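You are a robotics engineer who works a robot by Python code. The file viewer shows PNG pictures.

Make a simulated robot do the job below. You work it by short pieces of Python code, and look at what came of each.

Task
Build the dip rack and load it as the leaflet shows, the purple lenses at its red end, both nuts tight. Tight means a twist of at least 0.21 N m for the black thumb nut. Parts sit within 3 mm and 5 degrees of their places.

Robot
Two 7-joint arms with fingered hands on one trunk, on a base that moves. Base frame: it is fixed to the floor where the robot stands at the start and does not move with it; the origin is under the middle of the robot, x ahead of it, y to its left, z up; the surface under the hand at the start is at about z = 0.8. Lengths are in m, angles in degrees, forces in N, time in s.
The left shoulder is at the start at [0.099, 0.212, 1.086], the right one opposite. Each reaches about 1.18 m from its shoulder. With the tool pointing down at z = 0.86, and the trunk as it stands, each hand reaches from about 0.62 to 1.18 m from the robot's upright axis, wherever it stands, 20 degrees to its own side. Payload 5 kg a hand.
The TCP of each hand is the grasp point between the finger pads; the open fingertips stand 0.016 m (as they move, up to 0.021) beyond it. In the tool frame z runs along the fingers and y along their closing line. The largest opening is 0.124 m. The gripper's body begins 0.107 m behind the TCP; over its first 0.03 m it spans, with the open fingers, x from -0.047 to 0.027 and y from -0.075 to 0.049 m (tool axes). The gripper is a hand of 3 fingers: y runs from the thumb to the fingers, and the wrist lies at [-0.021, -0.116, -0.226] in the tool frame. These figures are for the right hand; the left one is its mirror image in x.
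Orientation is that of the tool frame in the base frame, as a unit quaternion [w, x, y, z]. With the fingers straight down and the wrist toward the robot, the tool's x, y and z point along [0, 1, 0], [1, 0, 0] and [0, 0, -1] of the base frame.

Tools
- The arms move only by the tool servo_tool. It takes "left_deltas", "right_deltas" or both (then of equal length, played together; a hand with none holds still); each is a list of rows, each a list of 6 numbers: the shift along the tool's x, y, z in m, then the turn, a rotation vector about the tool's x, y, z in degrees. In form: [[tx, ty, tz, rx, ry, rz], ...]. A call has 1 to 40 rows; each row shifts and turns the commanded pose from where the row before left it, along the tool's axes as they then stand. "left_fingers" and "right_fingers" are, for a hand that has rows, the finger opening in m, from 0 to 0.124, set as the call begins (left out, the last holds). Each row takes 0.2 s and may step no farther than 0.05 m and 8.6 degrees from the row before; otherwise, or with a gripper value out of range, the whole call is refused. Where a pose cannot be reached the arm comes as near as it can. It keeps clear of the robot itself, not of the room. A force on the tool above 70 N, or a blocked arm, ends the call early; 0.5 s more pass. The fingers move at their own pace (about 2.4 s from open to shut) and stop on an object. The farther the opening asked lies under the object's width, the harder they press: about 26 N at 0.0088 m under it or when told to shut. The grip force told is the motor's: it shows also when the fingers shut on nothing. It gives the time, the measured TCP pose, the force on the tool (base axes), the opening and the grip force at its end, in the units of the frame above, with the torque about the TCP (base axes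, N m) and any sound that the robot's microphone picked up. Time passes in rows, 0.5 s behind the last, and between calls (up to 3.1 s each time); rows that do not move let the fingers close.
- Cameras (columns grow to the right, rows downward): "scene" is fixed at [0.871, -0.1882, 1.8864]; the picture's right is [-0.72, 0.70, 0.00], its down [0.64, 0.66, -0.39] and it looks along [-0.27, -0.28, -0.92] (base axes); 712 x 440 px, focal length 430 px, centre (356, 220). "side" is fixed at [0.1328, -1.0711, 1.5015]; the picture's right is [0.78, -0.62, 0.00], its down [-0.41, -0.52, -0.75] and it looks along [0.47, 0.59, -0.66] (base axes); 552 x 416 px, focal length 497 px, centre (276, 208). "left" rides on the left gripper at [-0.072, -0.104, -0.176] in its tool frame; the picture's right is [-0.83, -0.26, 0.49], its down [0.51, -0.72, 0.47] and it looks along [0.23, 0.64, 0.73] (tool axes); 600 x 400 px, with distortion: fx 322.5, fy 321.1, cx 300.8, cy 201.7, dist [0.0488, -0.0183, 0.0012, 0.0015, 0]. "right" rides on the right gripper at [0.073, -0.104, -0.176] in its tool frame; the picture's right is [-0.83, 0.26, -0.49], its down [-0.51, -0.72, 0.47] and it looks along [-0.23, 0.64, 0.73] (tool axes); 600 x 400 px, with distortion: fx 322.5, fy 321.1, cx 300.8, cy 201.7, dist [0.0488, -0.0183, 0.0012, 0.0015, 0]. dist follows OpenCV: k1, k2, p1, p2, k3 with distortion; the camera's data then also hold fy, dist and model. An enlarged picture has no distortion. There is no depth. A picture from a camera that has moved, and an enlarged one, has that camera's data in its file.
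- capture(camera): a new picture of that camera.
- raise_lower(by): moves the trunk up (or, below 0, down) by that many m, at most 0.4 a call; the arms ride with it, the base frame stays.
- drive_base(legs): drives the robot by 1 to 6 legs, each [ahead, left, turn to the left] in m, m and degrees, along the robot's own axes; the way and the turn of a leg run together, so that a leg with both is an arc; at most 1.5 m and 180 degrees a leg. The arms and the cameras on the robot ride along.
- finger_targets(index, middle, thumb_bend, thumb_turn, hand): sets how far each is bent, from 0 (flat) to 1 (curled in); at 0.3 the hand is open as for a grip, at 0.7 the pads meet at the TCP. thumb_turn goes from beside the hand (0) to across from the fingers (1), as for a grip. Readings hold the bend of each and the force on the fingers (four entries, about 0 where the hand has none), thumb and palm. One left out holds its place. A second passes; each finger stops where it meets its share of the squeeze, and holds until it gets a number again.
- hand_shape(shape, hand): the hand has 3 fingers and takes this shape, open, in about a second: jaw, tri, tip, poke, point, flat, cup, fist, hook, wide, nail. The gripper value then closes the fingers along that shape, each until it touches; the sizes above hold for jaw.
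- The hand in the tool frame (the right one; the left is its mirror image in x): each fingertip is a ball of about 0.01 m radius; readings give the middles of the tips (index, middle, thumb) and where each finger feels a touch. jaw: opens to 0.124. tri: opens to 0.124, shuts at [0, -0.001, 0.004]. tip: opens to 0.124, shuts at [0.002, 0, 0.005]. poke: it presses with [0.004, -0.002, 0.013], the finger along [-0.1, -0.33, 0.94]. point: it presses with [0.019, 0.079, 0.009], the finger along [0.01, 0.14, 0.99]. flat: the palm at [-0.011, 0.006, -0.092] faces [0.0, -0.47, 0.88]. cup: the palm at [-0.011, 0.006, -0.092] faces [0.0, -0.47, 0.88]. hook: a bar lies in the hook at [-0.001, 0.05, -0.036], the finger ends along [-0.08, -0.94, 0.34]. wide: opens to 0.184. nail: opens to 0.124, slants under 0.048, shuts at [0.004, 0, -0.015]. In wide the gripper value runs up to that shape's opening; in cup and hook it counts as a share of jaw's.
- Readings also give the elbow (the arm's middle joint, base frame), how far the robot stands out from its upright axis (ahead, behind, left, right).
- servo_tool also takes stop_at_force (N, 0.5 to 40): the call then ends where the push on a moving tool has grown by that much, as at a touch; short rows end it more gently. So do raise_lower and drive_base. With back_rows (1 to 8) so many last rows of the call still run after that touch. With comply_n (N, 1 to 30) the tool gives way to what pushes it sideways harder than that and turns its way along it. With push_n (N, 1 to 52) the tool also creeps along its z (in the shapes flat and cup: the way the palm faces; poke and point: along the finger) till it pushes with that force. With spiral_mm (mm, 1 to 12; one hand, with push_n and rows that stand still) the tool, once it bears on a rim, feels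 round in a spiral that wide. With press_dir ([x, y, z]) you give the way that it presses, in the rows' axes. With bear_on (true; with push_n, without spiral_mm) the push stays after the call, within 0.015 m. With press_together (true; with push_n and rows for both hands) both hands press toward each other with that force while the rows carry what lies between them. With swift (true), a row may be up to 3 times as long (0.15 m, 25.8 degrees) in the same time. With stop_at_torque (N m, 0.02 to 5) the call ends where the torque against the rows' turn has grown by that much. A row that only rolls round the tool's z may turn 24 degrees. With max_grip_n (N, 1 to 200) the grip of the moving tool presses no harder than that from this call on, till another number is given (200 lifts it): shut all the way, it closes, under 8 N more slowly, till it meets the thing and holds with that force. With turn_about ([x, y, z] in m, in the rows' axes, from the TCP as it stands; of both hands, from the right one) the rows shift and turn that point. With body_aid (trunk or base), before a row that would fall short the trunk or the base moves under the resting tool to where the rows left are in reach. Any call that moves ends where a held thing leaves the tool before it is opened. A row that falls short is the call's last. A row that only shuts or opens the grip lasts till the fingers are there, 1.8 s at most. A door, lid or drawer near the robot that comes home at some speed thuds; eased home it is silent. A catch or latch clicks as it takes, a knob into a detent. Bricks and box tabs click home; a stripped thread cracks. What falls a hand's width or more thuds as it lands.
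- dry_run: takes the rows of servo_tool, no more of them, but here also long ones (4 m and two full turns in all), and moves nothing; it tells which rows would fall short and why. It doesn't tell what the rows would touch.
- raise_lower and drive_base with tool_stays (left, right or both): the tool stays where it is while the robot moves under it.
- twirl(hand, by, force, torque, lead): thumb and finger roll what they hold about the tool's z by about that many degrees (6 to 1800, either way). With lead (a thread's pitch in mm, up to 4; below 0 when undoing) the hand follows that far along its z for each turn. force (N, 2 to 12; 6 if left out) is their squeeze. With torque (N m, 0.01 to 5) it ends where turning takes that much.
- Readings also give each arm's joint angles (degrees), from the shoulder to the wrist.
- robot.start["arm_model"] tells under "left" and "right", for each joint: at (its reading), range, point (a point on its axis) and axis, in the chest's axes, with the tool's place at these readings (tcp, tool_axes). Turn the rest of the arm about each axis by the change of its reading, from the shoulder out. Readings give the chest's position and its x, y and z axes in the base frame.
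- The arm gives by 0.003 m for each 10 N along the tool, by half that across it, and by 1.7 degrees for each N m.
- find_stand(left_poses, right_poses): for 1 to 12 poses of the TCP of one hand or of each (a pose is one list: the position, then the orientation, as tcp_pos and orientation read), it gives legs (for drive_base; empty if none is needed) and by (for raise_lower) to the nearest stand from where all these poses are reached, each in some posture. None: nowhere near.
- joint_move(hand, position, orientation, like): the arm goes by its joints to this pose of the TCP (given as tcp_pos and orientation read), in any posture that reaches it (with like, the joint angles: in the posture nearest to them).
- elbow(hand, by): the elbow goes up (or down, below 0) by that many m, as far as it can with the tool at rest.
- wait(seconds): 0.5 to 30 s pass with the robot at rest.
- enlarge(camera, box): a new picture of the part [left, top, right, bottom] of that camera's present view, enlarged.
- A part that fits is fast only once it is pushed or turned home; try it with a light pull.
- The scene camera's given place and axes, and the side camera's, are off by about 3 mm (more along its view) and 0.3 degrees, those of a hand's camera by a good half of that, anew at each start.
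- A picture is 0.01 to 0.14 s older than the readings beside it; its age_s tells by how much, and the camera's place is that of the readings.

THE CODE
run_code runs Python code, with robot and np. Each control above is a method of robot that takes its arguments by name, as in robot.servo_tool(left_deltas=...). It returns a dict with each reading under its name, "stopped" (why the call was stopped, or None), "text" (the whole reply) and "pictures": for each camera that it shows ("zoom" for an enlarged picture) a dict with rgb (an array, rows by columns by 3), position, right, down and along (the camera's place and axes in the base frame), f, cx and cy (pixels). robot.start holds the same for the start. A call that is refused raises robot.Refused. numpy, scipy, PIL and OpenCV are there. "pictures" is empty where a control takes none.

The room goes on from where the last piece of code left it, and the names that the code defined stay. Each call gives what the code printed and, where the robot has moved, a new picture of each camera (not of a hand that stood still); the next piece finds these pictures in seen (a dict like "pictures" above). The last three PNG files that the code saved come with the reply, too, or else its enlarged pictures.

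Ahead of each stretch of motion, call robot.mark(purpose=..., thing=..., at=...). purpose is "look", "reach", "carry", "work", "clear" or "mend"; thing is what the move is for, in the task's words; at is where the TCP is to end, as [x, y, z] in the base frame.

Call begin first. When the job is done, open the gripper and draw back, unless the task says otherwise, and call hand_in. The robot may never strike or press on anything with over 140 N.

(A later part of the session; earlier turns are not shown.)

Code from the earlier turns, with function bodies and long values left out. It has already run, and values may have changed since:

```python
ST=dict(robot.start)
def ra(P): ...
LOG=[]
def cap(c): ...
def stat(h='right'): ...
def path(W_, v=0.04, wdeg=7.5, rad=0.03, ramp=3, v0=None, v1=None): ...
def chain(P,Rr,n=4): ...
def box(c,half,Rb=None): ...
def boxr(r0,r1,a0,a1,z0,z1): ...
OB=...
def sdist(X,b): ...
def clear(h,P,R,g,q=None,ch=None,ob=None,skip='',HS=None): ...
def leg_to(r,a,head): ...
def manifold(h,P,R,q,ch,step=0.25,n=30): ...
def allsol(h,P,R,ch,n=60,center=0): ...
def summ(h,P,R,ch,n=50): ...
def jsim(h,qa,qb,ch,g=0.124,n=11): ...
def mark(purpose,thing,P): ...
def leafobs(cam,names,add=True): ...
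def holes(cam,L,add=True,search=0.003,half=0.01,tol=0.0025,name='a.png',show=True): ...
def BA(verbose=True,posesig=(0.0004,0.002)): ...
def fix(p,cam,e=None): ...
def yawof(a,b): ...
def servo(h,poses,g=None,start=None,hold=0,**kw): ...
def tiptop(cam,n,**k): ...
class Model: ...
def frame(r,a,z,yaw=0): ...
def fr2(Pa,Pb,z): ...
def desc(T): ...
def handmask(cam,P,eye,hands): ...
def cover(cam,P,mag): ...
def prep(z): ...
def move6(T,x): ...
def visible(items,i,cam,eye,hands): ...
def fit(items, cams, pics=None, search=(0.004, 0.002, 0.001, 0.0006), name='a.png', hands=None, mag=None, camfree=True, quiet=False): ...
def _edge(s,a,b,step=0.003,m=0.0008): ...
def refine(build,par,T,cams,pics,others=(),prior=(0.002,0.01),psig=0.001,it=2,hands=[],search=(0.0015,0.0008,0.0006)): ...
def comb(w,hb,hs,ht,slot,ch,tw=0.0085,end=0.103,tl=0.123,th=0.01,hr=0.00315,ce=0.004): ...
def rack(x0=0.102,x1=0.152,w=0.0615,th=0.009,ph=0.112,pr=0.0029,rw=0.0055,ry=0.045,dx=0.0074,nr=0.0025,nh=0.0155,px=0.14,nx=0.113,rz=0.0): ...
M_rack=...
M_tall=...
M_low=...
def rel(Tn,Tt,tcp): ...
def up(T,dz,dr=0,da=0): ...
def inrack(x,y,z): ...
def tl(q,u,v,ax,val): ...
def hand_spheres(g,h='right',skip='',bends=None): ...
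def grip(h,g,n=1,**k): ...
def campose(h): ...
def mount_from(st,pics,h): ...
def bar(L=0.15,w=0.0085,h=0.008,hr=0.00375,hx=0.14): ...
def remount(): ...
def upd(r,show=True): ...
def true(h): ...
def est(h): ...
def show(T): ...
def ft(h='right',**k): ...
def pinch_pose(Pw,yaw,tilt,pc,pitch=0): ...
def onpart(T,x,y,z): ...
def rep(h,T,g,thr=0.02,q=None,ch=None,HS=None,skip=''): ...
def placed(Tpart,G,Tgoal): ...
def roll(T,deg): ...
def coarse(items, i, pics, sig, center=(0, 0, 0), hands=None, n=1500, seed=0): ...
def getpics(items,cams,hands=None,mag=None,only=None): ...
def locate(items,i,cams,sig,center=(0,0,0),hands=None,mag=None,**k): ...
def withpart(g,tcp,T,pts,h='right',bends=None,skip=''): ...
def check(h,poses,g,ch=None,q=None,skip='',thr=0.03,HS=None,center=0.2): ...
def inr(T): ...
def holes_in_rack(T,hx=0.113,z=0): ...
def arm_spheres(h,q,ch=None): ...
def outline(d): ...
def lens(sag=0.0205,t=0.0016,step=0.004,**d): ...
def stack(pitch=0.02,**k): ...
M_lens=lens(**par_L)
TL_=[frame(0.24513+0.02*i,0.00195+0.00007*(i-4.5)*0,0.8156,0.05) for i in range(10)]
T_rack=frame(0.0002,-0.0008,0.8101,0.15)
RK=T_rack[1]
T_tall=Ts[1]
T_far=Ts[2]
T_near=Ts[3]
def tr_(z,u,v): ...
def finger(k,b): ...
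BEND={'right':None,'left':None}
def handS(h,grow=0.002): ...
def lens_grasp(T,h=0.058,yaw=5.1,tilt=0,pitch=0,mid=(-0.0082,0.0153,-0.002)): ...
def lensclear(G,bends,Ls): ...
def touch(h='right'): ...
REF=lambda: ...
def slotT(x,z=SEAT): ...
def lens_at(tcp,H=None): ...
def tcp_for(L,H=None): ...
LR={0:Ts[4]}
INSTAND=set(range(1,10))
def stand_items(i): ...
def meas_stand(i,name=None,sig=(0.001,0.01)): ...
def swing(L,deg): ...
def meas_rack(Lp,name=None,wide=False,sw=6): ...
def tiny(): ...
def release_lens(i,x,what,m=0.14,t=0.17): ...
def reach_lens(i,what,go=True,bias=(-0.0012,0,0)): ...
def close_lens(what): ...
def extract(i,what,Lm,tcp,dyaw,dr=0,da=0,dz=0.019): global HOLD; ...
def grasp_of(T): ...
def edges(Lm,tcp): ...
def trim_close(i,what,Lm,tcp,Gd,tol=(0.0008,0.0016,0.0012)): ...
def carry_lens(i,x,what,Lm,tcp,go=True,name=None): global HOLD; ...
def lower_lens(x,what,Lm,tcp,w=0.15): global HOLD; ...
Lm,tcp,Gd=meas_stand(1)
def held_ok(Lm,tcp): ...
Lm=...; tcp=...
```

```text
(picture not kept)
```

```python
Lm,tcp=lower_lens(0.01,'first red lens',Lm,tcp,w=0.0); tiny()
```

```text
t 142.8 stopped: None | right joints allow a turn about the tool's z of: [130.0, -230.0]
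right raz [-0.0118 -0.011   0.8801] ang [11.06  1.4  -7.7 ] F [-0.3  0.3  0.8] M [0.02, 0.0, -0.02] gap 0.1815 grip 3.3 
   q [141.3, 21.3, -103.0, 116.5, 62.8, -80.9, 86.0] bend [0.0, 0.2, 0.25, 0.96] ff [0.0, 2.7, 0.0, 0.1, 2.6, 0.1] 
   tips [[0.0164, 0.1195, -0.0298], [-0.0166, 0.0926, 0.0019], [0.0055, -0.0751, 0.0021]] fingers
   touch [None, [-0.0158, 0.0853, 0.0009], [0.0082, -0.0605, -0.0092]] mean None
fit  rack xyz [9.85 0.63 9.42] yaw -0.12 pitch -0.74 roll 0.21 {'right': 59, 'scene': 0, 'side': 0} res 0.24
hold rack xyz [9.38 1.01 8.46] yaw -0.08 pitch 0.19 roll -0.06
true raz [-12.  -11.1 880.6] ang [11.04  1.61 -7.72] read raz [-11.8 -11.  880.1] ang [11.06  1.4  -7.7 ]
at 143 s; pictures: scene, right, side, t.png
```

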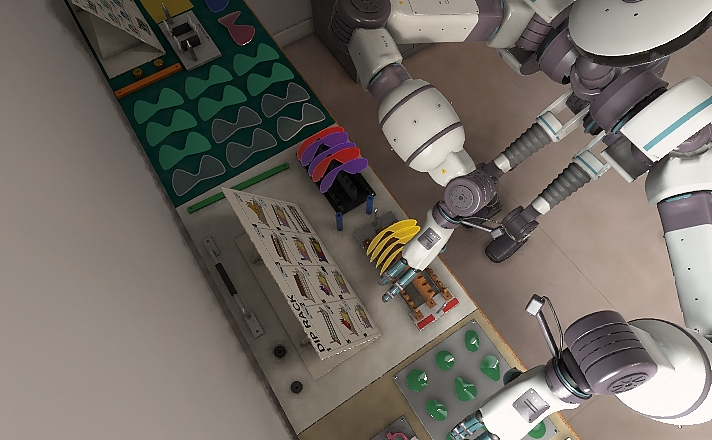

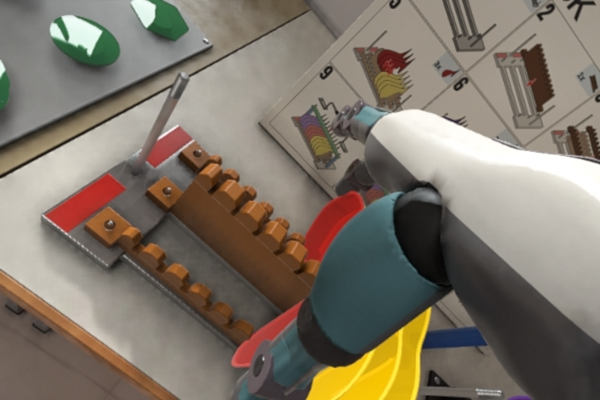

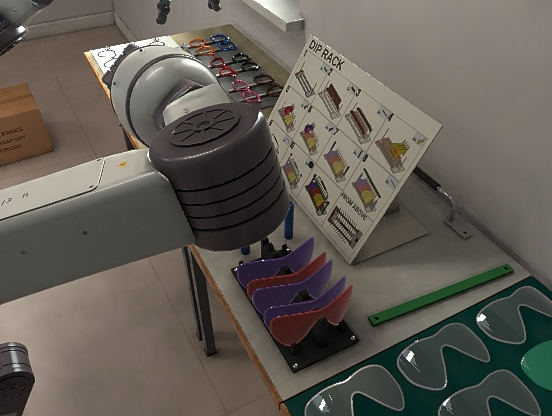

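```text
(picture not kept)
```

```python
def grasp_of(T): return lens_grasp(T,h=0.0615,yaw=7.7,tilt=0.0,mid=(-0.0056,0.0106,-0.002))
release_lens(1,0.01,'first red lens',0.14,0.18)
G=reach_lens(5,'second red lens',bias=(0.0,0.0005,-0.0003))
Lm,tcp,Gd=meas_stand(5); edges(Lm,tcp); tiny()
```

```text
t 143.7 stopped: None | 
right raz [-0.0112 -0.0105  0.8794] ang [11.06  1.4  -7.7 ] F [ 0.1 -0.5  0.2] M [0.04, -0.01, -0.01] gap 0.1902 grip 0.1 
   q [141.2, 21.3, -103.0, 116.5, 62.7, -80.9, 86.0] bend [0.0, 0.14, 0.24, 0.97] ff [0.0, 0.0, 0.1, 0.0, 0.0, 0.0] 
   tips [[0.0164, 0.1195, -0.0298], [-0.0158, 0.1053, -0.0046], [0.0005, -0.083, -0.0023]] fingers
fit  rack xyz [9.84 0.07 9.6 ] yaw -0.38 pitch -0.67 roll -0.45 {'right': 69, 'scene': 0, 'side': 0} res 0.15
hold rack xyz [9.19 0.91 7.67] yaw -0.05 pitch 0.21 roll 0.01
true raz [-12.2 -11.2 879.8] ang [11.07  1.55 -7.72] read raz [-11.2 -10.5 879.4] ang [11.06  1.4  -7.7 ]
13 rows; ik err 0.0000 margin (15, 12, array([ 141.,   67., -105.,  129.,   62.,  -65.,   61.])) end [ 141.   67. -105.  129.   62.  -65.   61.] {}
{(107, 't'): 10.5, (5, 't'): 4.6, (6, 't'): 9.1}
t 146.8 stopped: None | right joints allow a turn about the tool's z of: [110.0, -220.0]
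right raz [ 0.3211 -0.0091  0.8746] ang [ 7.91 -0.09 -0.4 ] F [-0.2 -0.4  0.8] M [-0.03, -0.05, 0.04] gap 0.1903 grip 0.0 
   q [141.6, 67.3, -105.4, 128.5, 61.8, -64.7, 60.7] bend [0.0, 0.14, 0.28, 0.98] ff [0.0, 0.0, 0.0, 0.0, 0.0, 0.0] 
   tips [[0.0164, 0.1195, -0.0298], [-0.0157, 0.106, -0.0036], [0.0006, -0.0839, -0.0016]] fingers
lens raz [344.84   1.95 815.61] mm  yaw -0.23 pitch 0.20 roll -0.21
true raz [319.7  -8.1 875.8] ang [ 7.97 -0.09 -0.27] 
want raz [319.6  -9.  875.2] ang [7.47 0.18 0.22] 
read raz [321.1  -9.1 874.6] ang [ 7.91 -0.09 -0.4 ]
hold [-26.    6.3  60.3] [ 179.7   -0.5 -171.8]
edges in tool [[5.3, -64.6, -0.3], [-16.1, 83.9, 0.6]]
at 147 s; pictures: scene, right, side, t.png
```

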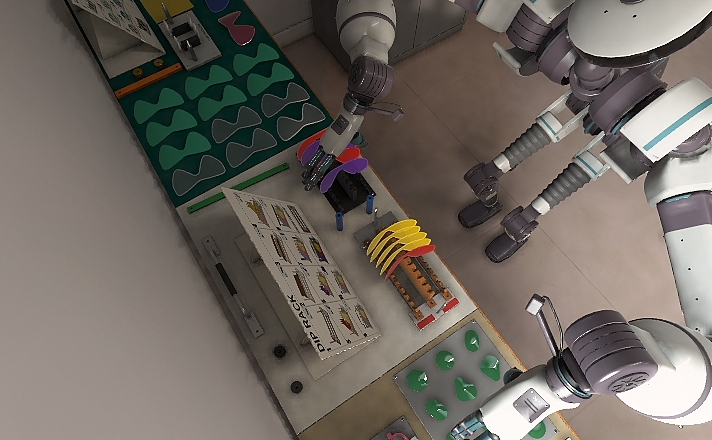

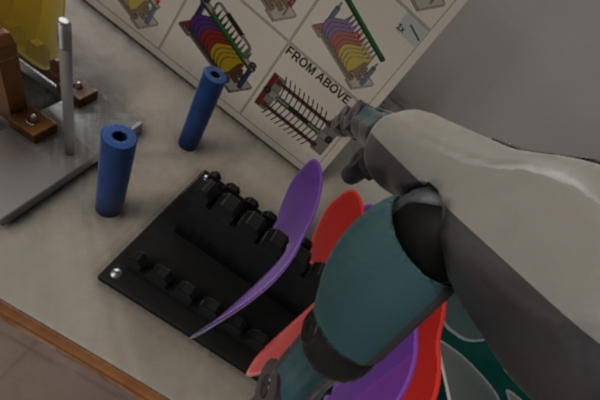

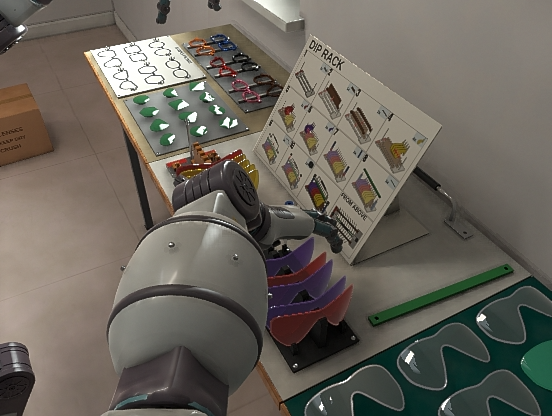

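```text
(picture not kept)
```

```python
def trim_close(i,what,Lm,tcp,Gd,tol=(0.0009,0.0018,0.0013),m=0.26):
    d=ra(Gd[0])-ra(tcp[0]); print('off',(d*1000).round(1))
    mark('reach',what,Gd[0])
    if (np.abs(d)>np.array(tol)).any():
        servo('right',[Gd],start=tcp); Lm,tcp,Gd=meas_stand(i); edges(Lm,tcp)
        d=ra(Gd[0])-ra(tcp[0]); assert abs(d[0])<0.0014 and abs(d[2])<0.002, d
    ft(middle=m,thumb_bend=0.30,thumb_turn=1.0); stat(); touch(); BEND['right']=dict(i=0,m=0.17,t=0.28)
    Lm,tcp,Gd=meas_stand(i,None,(0.002,0.02)); edges(Lm,tcp); return Lm,tcp
Lm,tcp=trim_close(5,'second red lens',Lm,tcp,Gd); tiny()
```

```text
off [-0.2 -0.9 -0.5]
t 148.0 stopped: None | 
right raz [ 0.3207 -0.0086  0.8766] ang [ 8.   -0.09 -0.4 ] F [0.3 0.3 2.2] M [0.0, 0.05, 0.15] gap 0.1804 grip 5.2 
   q [141.6, 67.4, -105.4, 128.5, 61.9, -64.6, 60.5] bend [0.0, 0.19, 0.22, 1.0] ff [0.1, 5.5, 0.0, 0.0, 5.9, 0.1] 
   tips [[0.0164, 0.1195, -0.0298], [-0.0155, 0.0934, 0.0011], [0.0025, -0.074, 0.0018]] fingers
   touch [None, [-0.0143, 0.0866, 0.0009], [0.0058, -0.0606, -0.0083]] mean [0.09, -0.63, 0.7]
lens raz [345.46   3.37 816.11] mm  yaw -0.46 pitch -0.87 roll 0.01
true raz [319.8  -8.7 876.9] ang [ 7.84  0.13 -0.46] 
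want raz [319.1  -7.7 875.2] ang [ 7.24  0.11 -0.86] 
read raz [320.7  -8.6 876.6] ang [ 8.   -0.09 -0.4 ]
hold [-26.5   8.6  61. ] [-179.9    0.4 -171.7]
edges in tool [[5.8, -62.6, 1.2], [-15.9, 85.8, 1.1]]
at 148 s; pictures: scene, right, side, t.png
```

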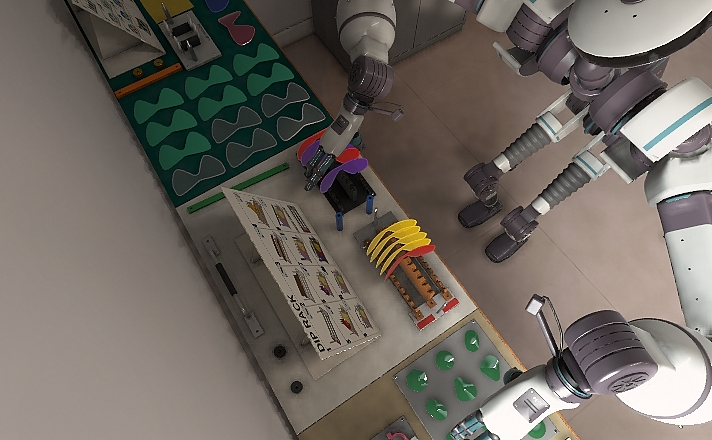

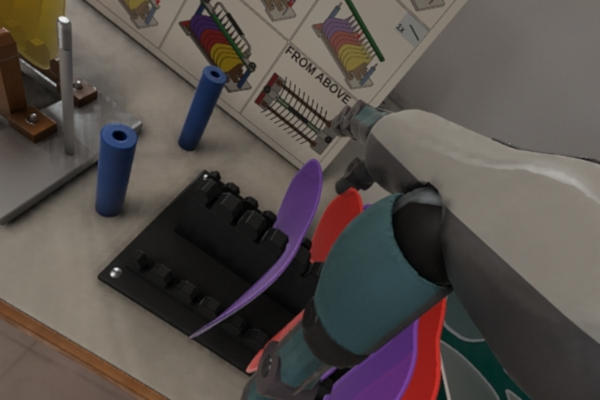

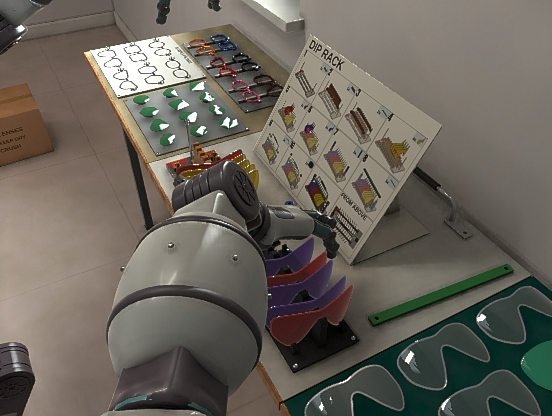

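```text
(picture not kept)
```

```python
Lm,tcp=extract(5,'second red lens',Lm,tcp,1.7,dr=0.0014,da=-0.0006); edges(Lm,tcp)
if held_ok(Lm,tcp): Lm,tcp=carry_lens(5,-0.01,'second red lens',Lm,tcp)
tiny()
```

```text
t 149.4 stopped: None | right joints allow a turn about the tool's z of: [120.0, -220.0]
right raz [ 0.3218 -0.0103  0.8937] ang [ 9.62 -0.09 -0.4 ] F [-0.5 -0.6 -0.6] M [0.0, 0.02, 0.0] gap 0.1791 grip 5.6 
   q [142.7, 68.0, -103.9, 128.2, 64.9, -65.0, 57.3] bend [0.0, 0.19, 0.32, 1.0] ff [0.0, 5.4, 0.0, 0.0, 4.8, 0.0] 
   tips [[0.0164, 0.1195, -0.0298], [-0.0162, 0.094, 0.0023], [0.0045, -0.0721, 0.0024]] fingers
   touch [None, [-0.0153, 0.0861, 0.0034], [0.0056, -0.0596, -0.0103]] mean None
coarse raz [340.85   2.6  831.51] mm  yaw -0.31 pitch 3.20 roll -0.19
lens raz [340.81   2.69 831.9 ] mm  yaw -0.41 pitch 3.34 roll -0.15 
held raz [347.     3.01 834.12] mm  yaw 1.12 pitch -0.86 roll 0.04
hold [-20.4   9.3  63.2] [ 179.9   -3.8 -170.2]
edges in tool [[9.4, -61.5, 1.7], [-16.2, 86.3, 2.1]]
16 rows; ik err 0.0000 margin (16, 1, array([ 145.,   67., -103.,  128.,   67.,  -69.,   56.])) end [ 144.   21. -102.  116.   65.  -79.   89.] {'tall': (6, 'part', 15), 'near': (8, 'part', 15), 'far': (9, 'part', 15)}
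t 153.1 stopped: None | right joints allow a turn about the tool's z of: [130.0, -240.0]
right raz [-0.0326 -0.013   0.9062] ang [ 9.85  0.38 -3.33] F [ 0.4 -0.2 -0.5] M [0.02, 0.03, 0.01] gap 0.179 grip 5.3 
   q [143.4, 21.0, -101.7, 116.4, 64.8, -78.9, 89.2] bend [0.0, 0.2, 0.32, 1.0] ff [0.0, 5.3, 0.0, 0.0, 4.7, 0.1] 
   tips [[0.0164, 0.1195, -0.0298], [-0.0162, 0.094, 0.0023], [0.0045, -0.0721, 0.0024]] fingers
   touch [None, [-0.0148, 0.0876, 0.0021], [0.0064, -0.0575, -0.0113]] mean None
coarse raz [-11.07   1.08 842.78] mm  yaw -0.12 pitch 1.46 roll 0.26
fit  rack xyz [-12.19  -0.07  33.41] yaw -0.40 pitch 1.11 roll -0.27 {'right': 86, 'scene': 0, 'side': 0} res 0.18
hold rack xyz [-10.52  -0.31  34.59] yaw -0.04 pitch 0.26 roll -0.09
true raz [-32.7 -13.8 906.6] ang [ 9.91  0.56 -3.5 ] read raz [-32.6 -13.  906.2] ang [ 9.85  0.38 -3.33]
at 153 s; pictures: scene, right, side, t.png
```

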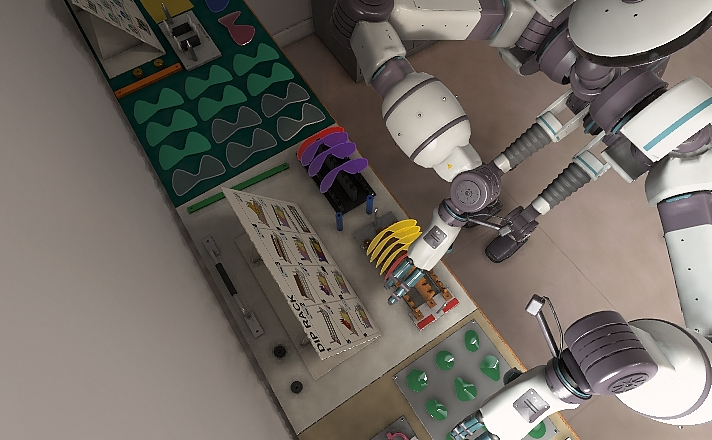

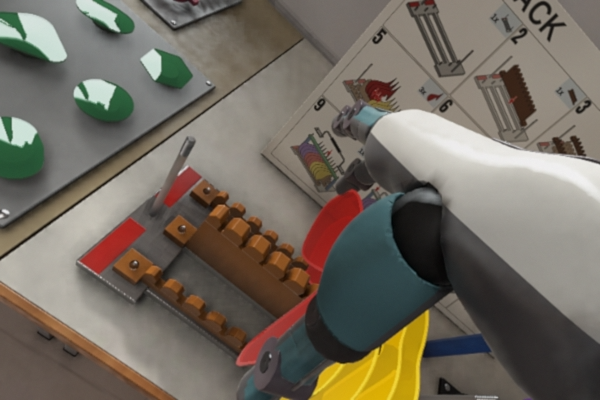

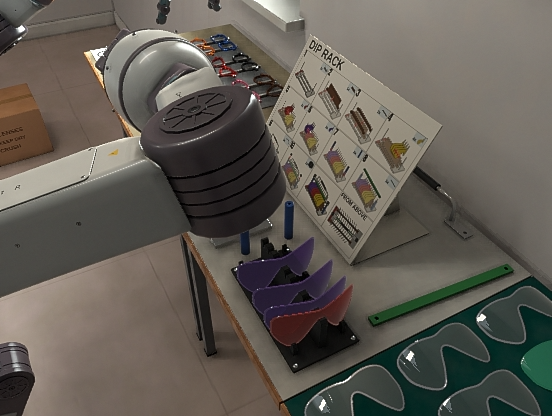

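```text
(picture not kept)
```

```python
def seated(Lm,x):
    d=RK.T@(Lm[0]-T_rack[0]); ok=abs(d[0]-x)<0.002 and abs(d[1])<0.003 and d[2]<0.0112
    print('seated',ok); return ok
Lm,tcp=lower_lens(-0.01,'second red lens',Lm,tcp,w=0.1)
assert seated(Lm,-0.01)
release_lens(5,-0.01,'second red lens',0.14,0.18)
G=reach_lens(9,'third red lens',bias=(0.0,0.0,-0.0006))
Lm,tcp,Gd=meas_stand(9); edges(Lm,tcp); tiny()
```

```text
t 154.9 stopped: stopped in row 5 (right hand): the force on the tool changed by as much as was asked; the commanded pose now lies on the row's line, as far along as the tool got | right joints allow a turn about the tool's z of: [100.0, -240.0] ; stopped in row 5 (right hand): the force on the tool changed by as much as was asked; the commanded pose now lies on the row's line, as far along as the tool got
right raz [-0.0282 -0.0124  0.8859] ang [10.65  0.48 -4.7 ] F [5.9 0.8 0.4] M [0.08, -0.07, 0.31] gap 0.1763 grip 3.8 
   q [142.3, 20.6, -103.6, 116.6, 62.6, -78.4, 89.4] bend [0.0, 0.21, 0.18, 0.97] ff [0.0, 2.5, 0.0, 0.0, 4.8, 0.0] 
   tips [[0.0164, 0.1195, -0.0298], [-0.0163, 0.0902, 0.0022], [0.0091, -0.07, 0.004]] fingers
   touch [None, [-0.0145, 0.0818, 0.0023], [0.0142, -0.0604, -0.0105]] mean None
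fit  rack xyz [-7.17  1.62 13.06] yaw -0.12 pitch 1.02 roll -1.41 {'right': 45, 'scene': 0, 'side': 0} res 0.21
hold rack xyz [-6.6   1.07 12.68] yaw 0.31 pitch -0.06 roll -0.11
true raz [-28.3 -13.1 885.3] ang [10.57  0.62 -4.59] read raz [-28.2 -12.4 885.9] ang [10.65  0.48 -4.7 ]
seated False
Traceback (most recent call last):
  File "code125", line 6, in <module>
    assert seated(Lm,-0.01)
           ~~~~~~^^^^^^^^^^
AssertionError
at 155 s; pictures: scene, right, side, 1461_zoom.png, 1462_zoom.png, 1463_zoom.png
```

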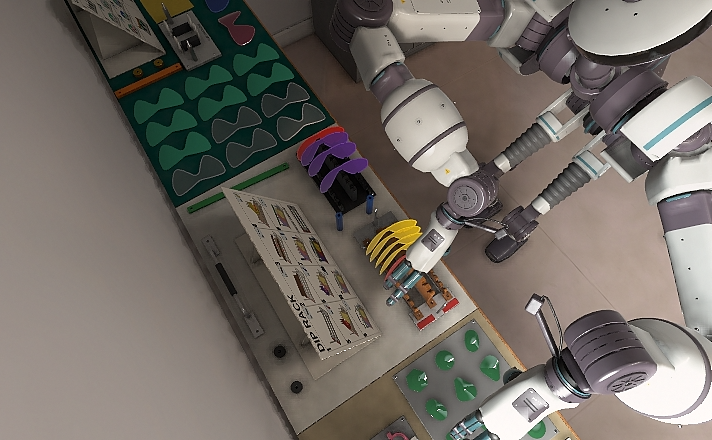

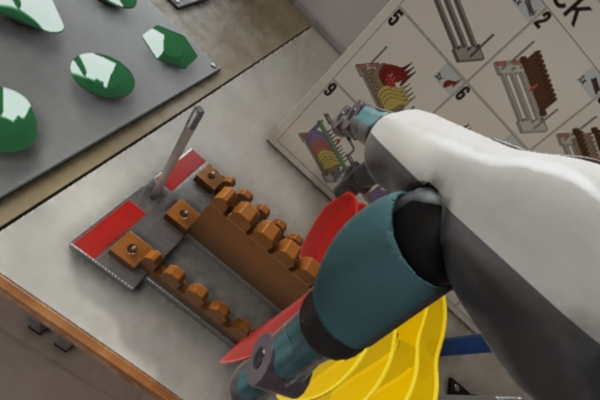

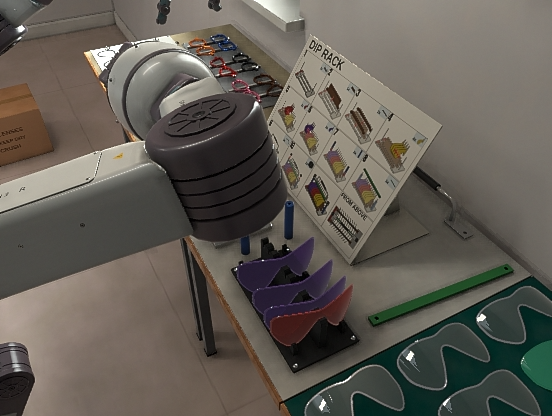

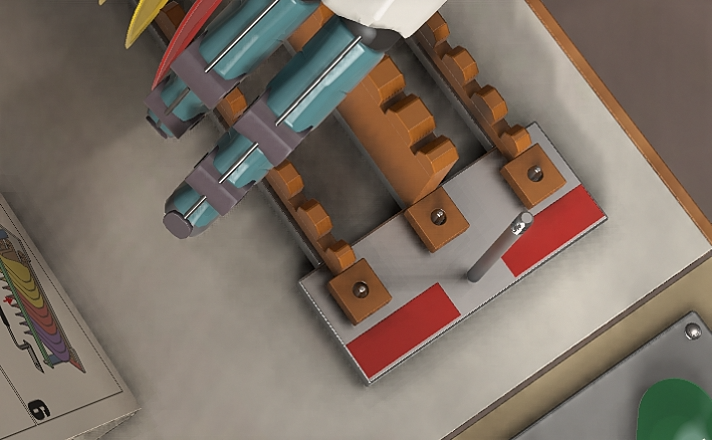

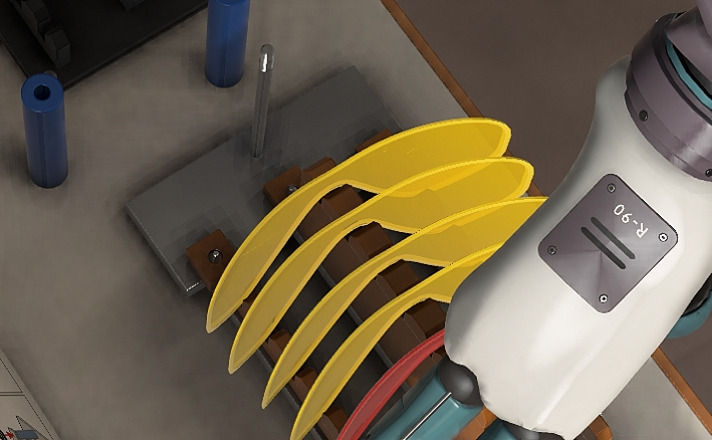

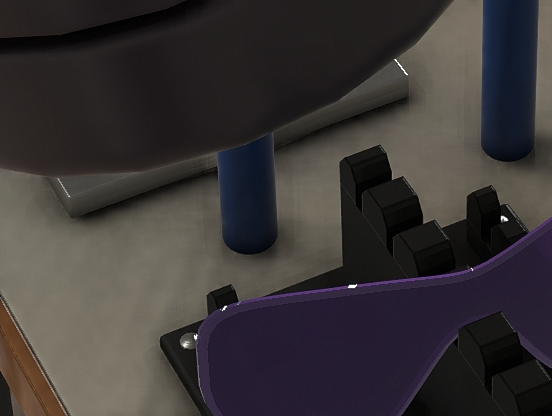

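```python
print(LOG[-1]['text'][-400:]); 
pr=(0.003,0.02)
items=[(M_rack,T_rack,pr),(M_tall,T_tall,pr),(M_low,T_near,pr),(M_low,T_far,pr)]+[(M_lens,T,pr) for T in LR.values()]+[(M_lens,Lm,'occ')]
Ts=fit(items,['scene','side'],search=(0.003,0.002,0.001,0.0006),name='a.png',quiet=True)
for it_,T in zip(items,Ts): print(desc(it_[1]),' -> ',desc(T))
```

```text
): [-0.277, 0.287]
robot x, y, heading: [-0.1351, -0.2845, -10.8]
stands out: [0.868, 0.297, 0.707, 0.424]
chest position: [-0.0527, -0.3009, 1.1]
chest axes: [[0.794, -0.151, -0.5889], [0.1872, 0.9823, 0.0005], [0.5784, -0.1106, 0.8082]]
stopped in row 5 (right hand): the force on the tool changed by as much as was asked; the commanded pose now lies on the row's line, as far along as the tool got
raz [  0.2  -0.8 810.1] mm  yaw 0.15 pitch 0.00 roll 0.00  ->  raz [  0.77  -1.71 807.56] mm  yaw 0.34 pitch -0.33 roll -0.03
raz [ -0.28  -1.   810.33] mm  yaw -0.05 pitch 0.00 roll -0.02  ->  raz [ -0.65  -0.69 811.41] mm  yaw -0.05 pitch 0.11 roll 0.36
raz [ -7.2  -45.45 810.11] mm  yaw 0.14 pitch -0.06 roll -0.33  ->  raz [ -8.03 -45.03 811.55] mm  yaw 0.07 pitch 0.06 roll -0.55
raz [ -7.93  43.43 809.47] mm  yaw 0.11 pitch -0.13 roll -0.72  ->  raz [ -7.12  44.07 811.37] mm  yaw 0.18 pitch -0.17 roll -0.83
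raz [ 89.33  -1.77 819.82] mm  yaw -0.31 pitch 0.26 roll -0.18  ->  raz [ 90.06  -1.52 820.39] mm  yaw -1.03 pitch -0.48 roll -0.15
raz [ 69.24  -0.13 820.39] mm  yaw 0.48 pitch -0.63 roll 0.11  ->  raz [ 70.8    0.64 820.22] mm  yaw -0.85 pitch -0.99 roll -0.73
raz [ 50.5   -1.98 819.57] mm  yaw -0.13 pitch -1.77 roll 0.74  ->  raz [ 51.23  -2.36 820.09] mm  yaw -1.15 pitch -2.14 roll -0.31
raz [ 28.96  -1.11 819.8 ] mm  yaw 0.37 pitch 0.21 roll 0.30  ->  raz [ 30.1   -0.81 820.11] mm  yaw -0.21 pitch -0.35 roll -0.33
raz [ 10.04  -0.71 819.7 ] mm  yaw -0.23 pitch -0.67 roll -0.45  ->  raz [  9.58  -0.33 819.5 ] mm  yaw -0.39 pitch -0.74 roll -0.56
raz [ -6.98   0.81 823.16] mm  yaw 0.03 pitch 1.02 roll -1.41  ->  raz [ -6.98   0.81 823.16] mm  yaw 0.03 pitch 1.02 roll -1.41
at 155 s; pictures: a.png
```

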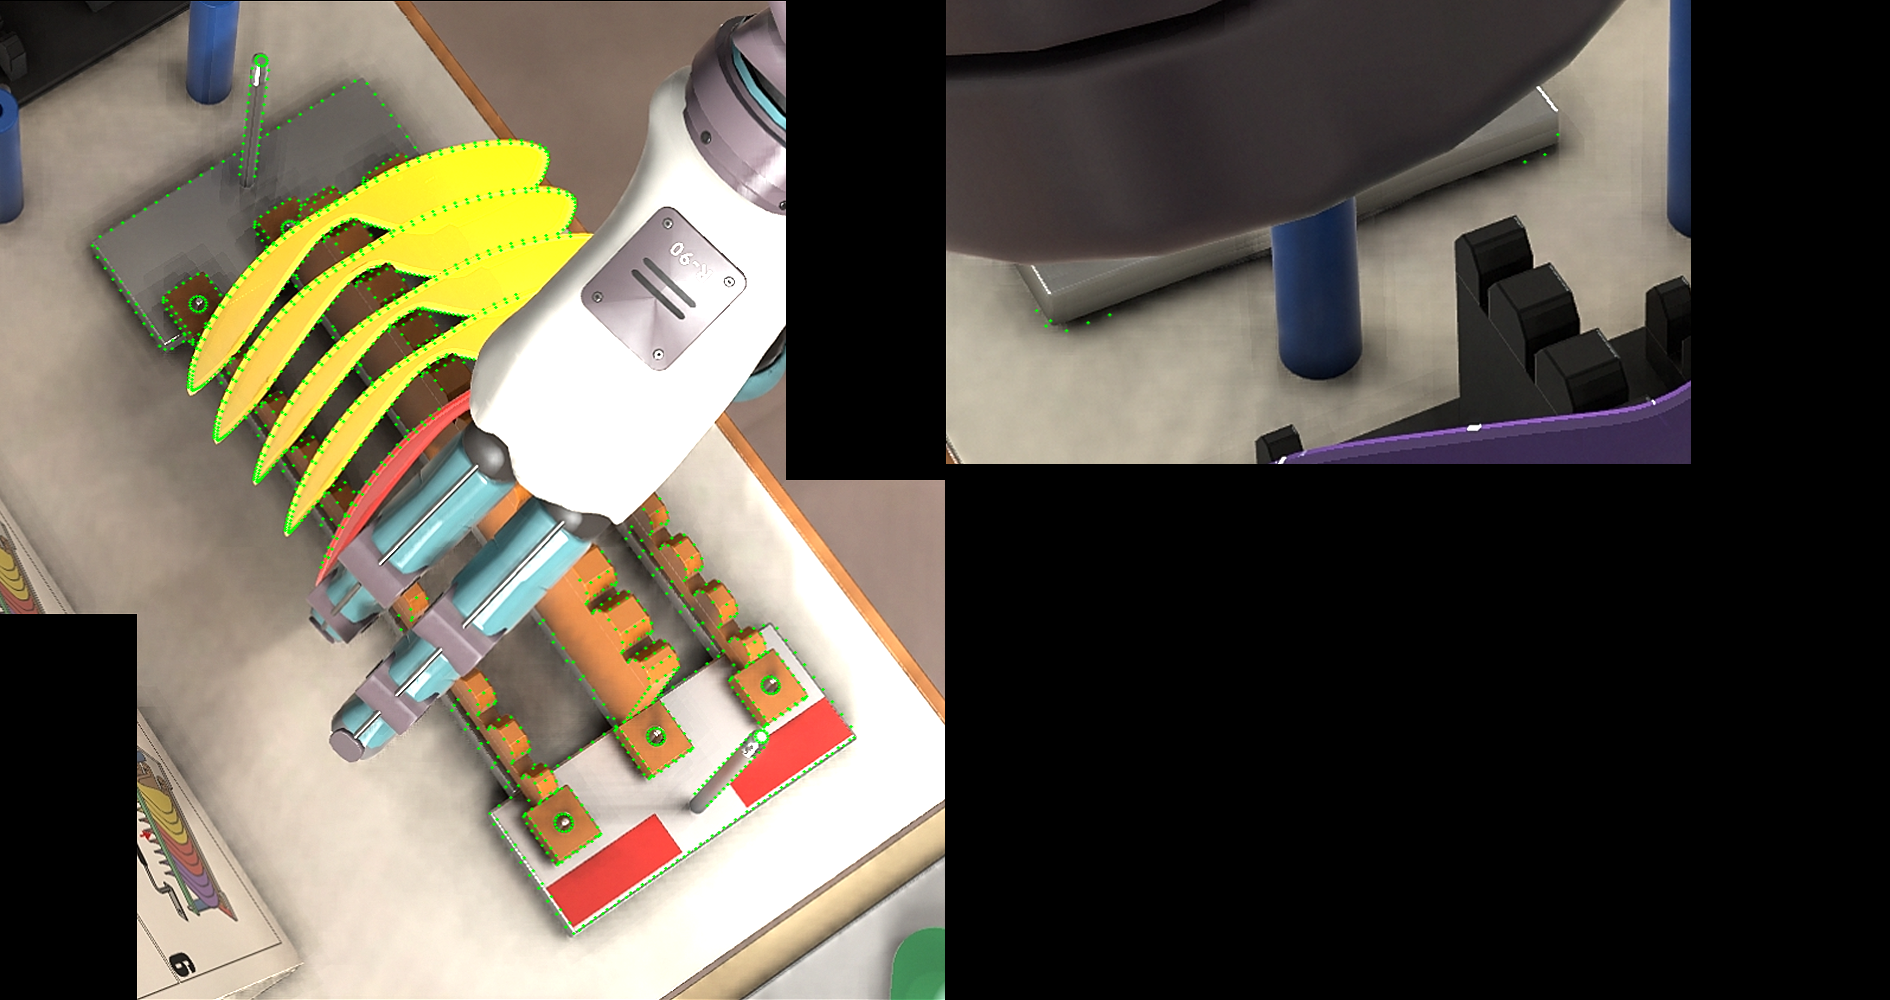

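```python
items=REF()+[(M_lens,slotT(-0.01,0.012),(0.004,0.06))]+[(M_lens,T,None) for T in LR.values()]
Ts=locate(items,4,['right'],[0.003,0.002,0.003,2,3,2],center=(-0.005,0,0.04),name='a.png',quiet=True,mag={'right':4})
Lm=Ts[4]; print(inr(Lm)); tcp=true('right'); edges(Lm,tcp)
for nm,p in (('near low',(-0.0075,-0.0445,0.0007)),('far low',(-0.0075,0.0445,0.0007)),('bridge',(0,0,0.046))): print(nm,((ra(onpart(Lm,*p))-ra(onpart(slotT(-0.01),*p)))*1000).round(1))
```

```text
coarse raz [ -7.8   -4.62 817.68] mm  yaw -3.26 pitch -2.44 roll 2.11
rack xyz [-8.61 -2.42  7.77] yaw -3.19 pitch -1.73 roll 1.36
edges in tool [[19.9, -62.8, 8.8], [-15.7, 82.9, 6.4]]
near low [-1.1 -1.9 -2.8]
far low [ 3.8 -2.1 -0.7]
bridge [-0.  -3.4 -1.6]
at 155 s; pictures: a.png
```

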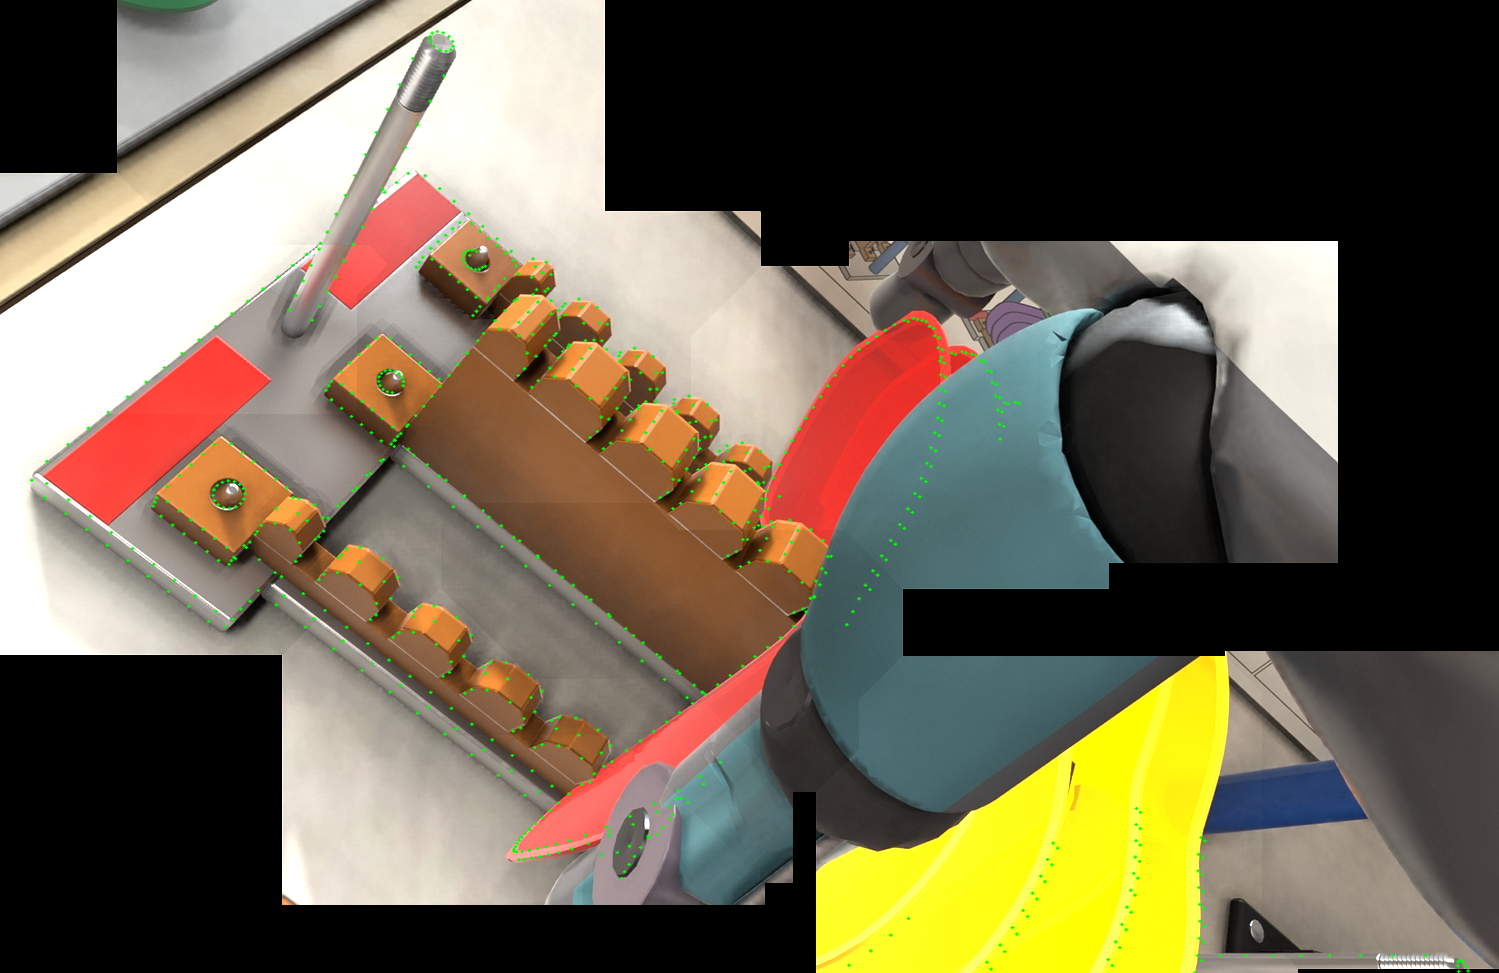

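```python
Lm=release_lens(5,-0.01,'second red lens',0.14,0.18); touch()
tcp=true('right')
items=REF()+[(M_lens,slotT(-0.01),(0.003,0.04)),(M_lens,LR[1],(0.003,0.04))]+[(M_lens,T,None) for k,T in LR.items() if k not in (1,5)]
Ts=locate(items,4,['right','scene'],[0.002,0.002,0.002,1.5,2,1.5],center=(-0.005,0,0.04),name=None,quiet=True); print(inr(Ts[4]),inr(Ts[5]))
LR[5]=Ts[4]; tiny()
```

```text
t 156.3 stopped: None | 
right raz [-0.0307 -0.0144  0.8836] ang [10.49  0.48 -4.54] F [-0.3  0.7  0.1] M [-0.03, -0.01, 0.01] gap 0.1908 grip 0.0 
   q [142.2, 20.4, -103.5, 116.6, 62.6, -78.5, 89.6] bend [0.0, 0.14, 0.24, 0.98] ff [0.0, 0.0, 0.0, 0.0, 0.0, 0.1] 
   tips [[0.0164, 0.1195, -0.0298], [-0.0155, 0.1058, -0.0043], [0.0034, -0.0857, -0.0032]] fingers
fit  rack xyz [-8.37  0.24  7.62] yaw 0.22 pitch -0.85 roll -0.37 {'right': 56, 'scene': 0, 'side': 0} res 0.15
hold rack xyz [-9.03  0.59 12.01] yaw 0.49 pitch 0.13 roll -0.06
true raz [-30.4 -13.7 884.7] ang [10.75  0.53 -4.42] read raz [-30.7 -14.4 883.6] ang [10.49  0.48 -4.54]
   touch None mean [0.29, -0.69, -0.1]
coarse raz [-11.01  -2.03 819.91] mm  yaw -1.48 pitch -1.22 roll -0.85
rack xyz [-10.1   -2.38   9.59] yaw -1.40 pitch -1.68 roll -0.79 rack xyz [10.46  1.57  7.79] yaw -0.18 pitch -1.22 roll 0.50
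at 156 s; pictures: scene, right, side, t.png
```

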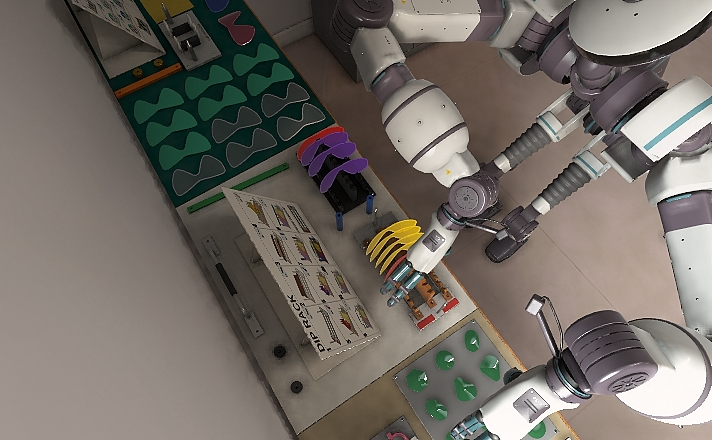

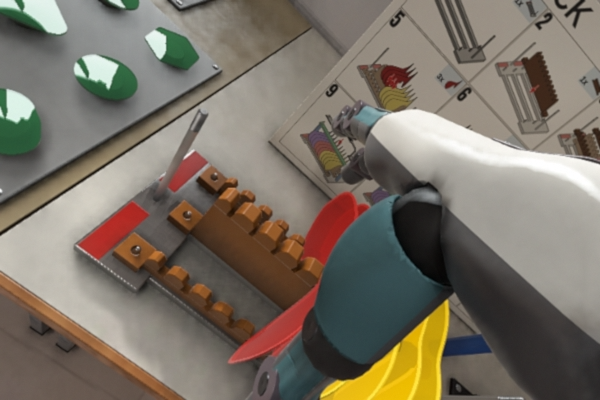

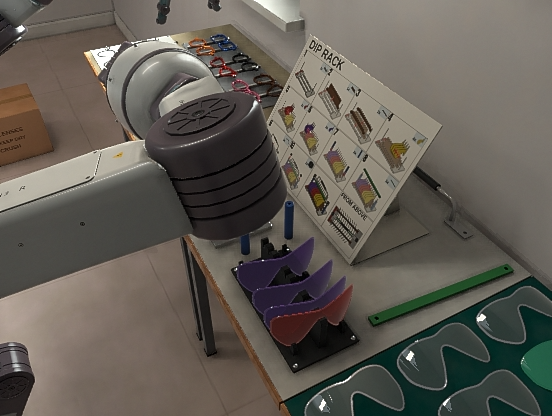

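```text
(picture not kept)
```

```python
def grasp_of(T): return lens_grasp(T,h=0.0605,yaw=7.5,tilt=0.0,mid=(-0.0057,0.0110,-0.002))
def reach_lens(i,what,go=True,bias=(0,0,0),**kw):
    tcp=true('right'); G=up(grasp_of(TL_[i]),bias[2],bias[0],bias[1]); zt=0.942
    W_=[tcp,up(tcp,zt-tcp[0][2]),up(G,zt-G[0][2]),G]
    ps=path(W_,v=0.042,rad=0.028,ramp=2,v1=3)
    OB2=OB.pop('lenses')
    check('right',ps,0.1,HS=hand_spheres(0.1,bends=BEND['right']),center=0); OB['lenses']=OB2
    Ls={j:TL_[j] for j in INSTAND}; Ls.update({100+k:v for k,v in LR.items()}); w={}
    for P in ps:
        for k,v in lensclear(P,BEND['right'],Ls).items(): w[k]=min(w.get(k,99),float(v[0]))
    print(w)
    if go:
        assert min(w.values(),default=9)>2.5
        mark('reach',what,G[0]); servo('right',ps,start=tcp,**kw); stat()
    return G
G=reach_lens(9,'third red lens',bias=(0.0002,0.0,-0.0008),max_grip_n=8)
Lm,tcp,Gd=meas_stand(9); edges(Lm,tcp); tiny()
```

```text
16 rows; ik err 0.0000 margin (16, 9, array([ 148.,   62., -104.,  128.,   69.,  -70.,   63.])) end [ 144.   76. -108.  126.   65.  -60.   50.] {}
{(9, 't'): 4.7, (9, 'm'): 10.8}
t 160.0 stopped: None | right joints allow a turn about the tool's z of: [120.0, -210.0]
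right raz [ 0.3998 -0.0131  0.8733] ang [ 7.19 -0.17 -0.16] F [-0.1  0.6  0.4] M [-0.02, -0.02, 0.01] gap 0.1907 grip 0.0 
   q [141.6, 76.3, -106.3, 126.7, 64.3, -61.0, 50.7] bend [0.0, 0.14, 0.28, 0.96] ff [0.0, 0.0, 0.0, 0.0, 0.0, 0.0] 
   tips [[0.0164, 0.1195, -0.0298], [-0.0155, 0.1058, -0.0043], [0.0032, -0.0849, -0.0026]] fingers
lens raz [425.21   2.31 815.95] mm  yaw -0.20 pitch 0.09 roll 0.02
true raz [399.9 -14.  874.4] ang [ 7.11 -0.14 -0.23] 
want raz [399.7  -9.3 874.5] ang [ 7.3  -0.04  0.08] 
read raz [399.8 -13.1 873.3] ang [ 7.19 -0.17 -0.16]
hold [-26.9  12.9  58.6] [ 179.9   -0.3 -172.7]
edges in tool [[3.4, -58.7, -1.7], [-15.7, 90.1, -1.3]]
at 160 s; pictures: scene, right, side, t.png
```

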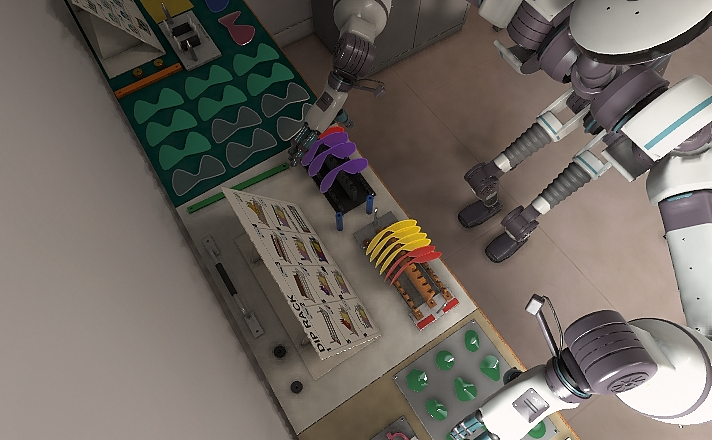

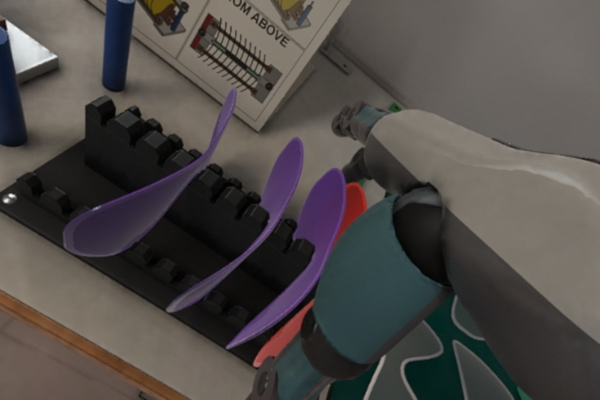

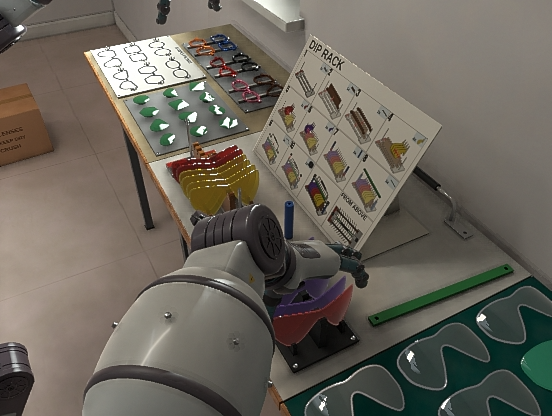

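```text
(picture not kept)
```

```python
Gd=lens_grasp(Lm,h=0.0605,yaw=7.9,tilt=0.0,mid=(-0.0053,0.0110,-0.002))
Lm,tcp=trim_close(9,'third red lens',Lm,tcp,Gd,m=0.245); tiny()
```

```text
off [0.4 4.8 0. ]
t 160.8 stopped: None | right joints allow a turn about the tool's z of: [120.0, -210.0]
lens raz [425.21   2.38 815.91] mm  yaw -0.19 pitch 0.05 roll 0.05
true raz [400.   -9.7 874.8] ang [7.59 0.2  0.07] 
want raz [399.7  -9.2 874.4] ang [ 7.31 -0.05  0.05] 
read raz [400.5  -9.7 874.2] ang [7.67 0.17 0.16]
hold [-26.7   8.8  58.8] [-179.8   -0.  -172.2]
edges in tool [[4.6, -62.9, -0.8], [-15.7, 85.7, -1.5]]
t 162.1 stopped: None | 
right raz [ 0.4006 -0.0094  0.8745] ang [7.67 0.   0.16] F [-0.6  1.2  0.7] M [-0.01, -0.03, 0.04] gap 0.183 grip 1.2 
   q [141.5, 75.9, -106.0, 125.7, 65.5, -60.6, 49.4] bend [0.0, 0.19, 0.23, 0.99] ff [0.0, 1.6, 0.0, 0.1, 1.2, 0.1] 
   tips [[0.0164, 0.1195, -0.0298], [-0.0157, 0.0934, 0.0011], [0.0048, -0.0769, 0.0004]] fingers
   touch [None, [-0.016, 0.0862, 0.0009], [0.0033, -0.0576, -0.0151]] mean [0.02, -0.37, 0.58]
lens raz [425.38   3.11 815.98] mm  yaw 0.15 pitch -0.67 roll 0.38
true raz [399.9  -9.5 876. ] ang [7.61 0.1  0.05] 
want raz [399.2  -9.  874.1] ang [ 7.65 -0.29 -0.71] 
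read raz [400.6  -9.4 874.5] ang [7.67 0.   0.16]
hold [-26.9   9.2  60. ] [-179.5    0.7 -172.5]
edges in tool [[4.7, -62.8, 0.9], [-14.8, 85.9, -0.4]]
at 162 s; pictures: scene, right, side, t.png
```

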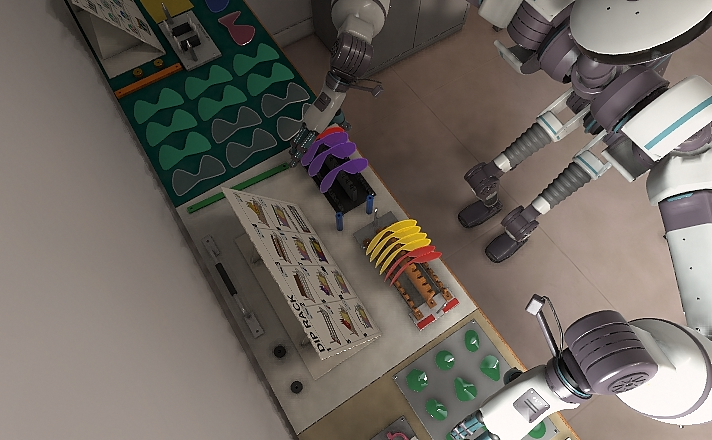

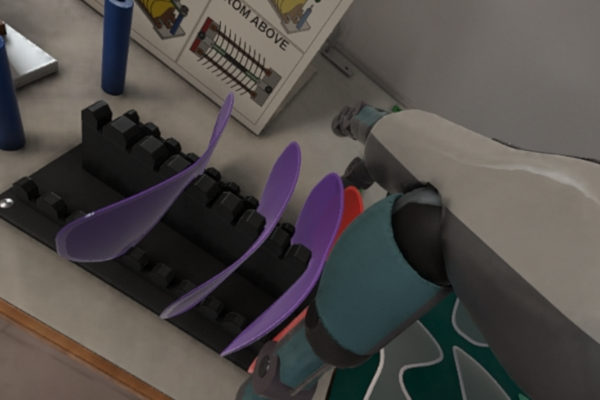

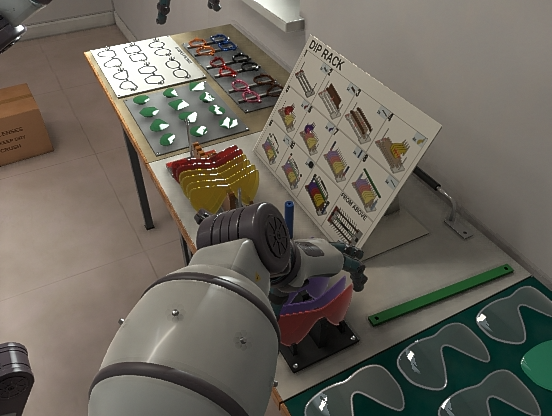

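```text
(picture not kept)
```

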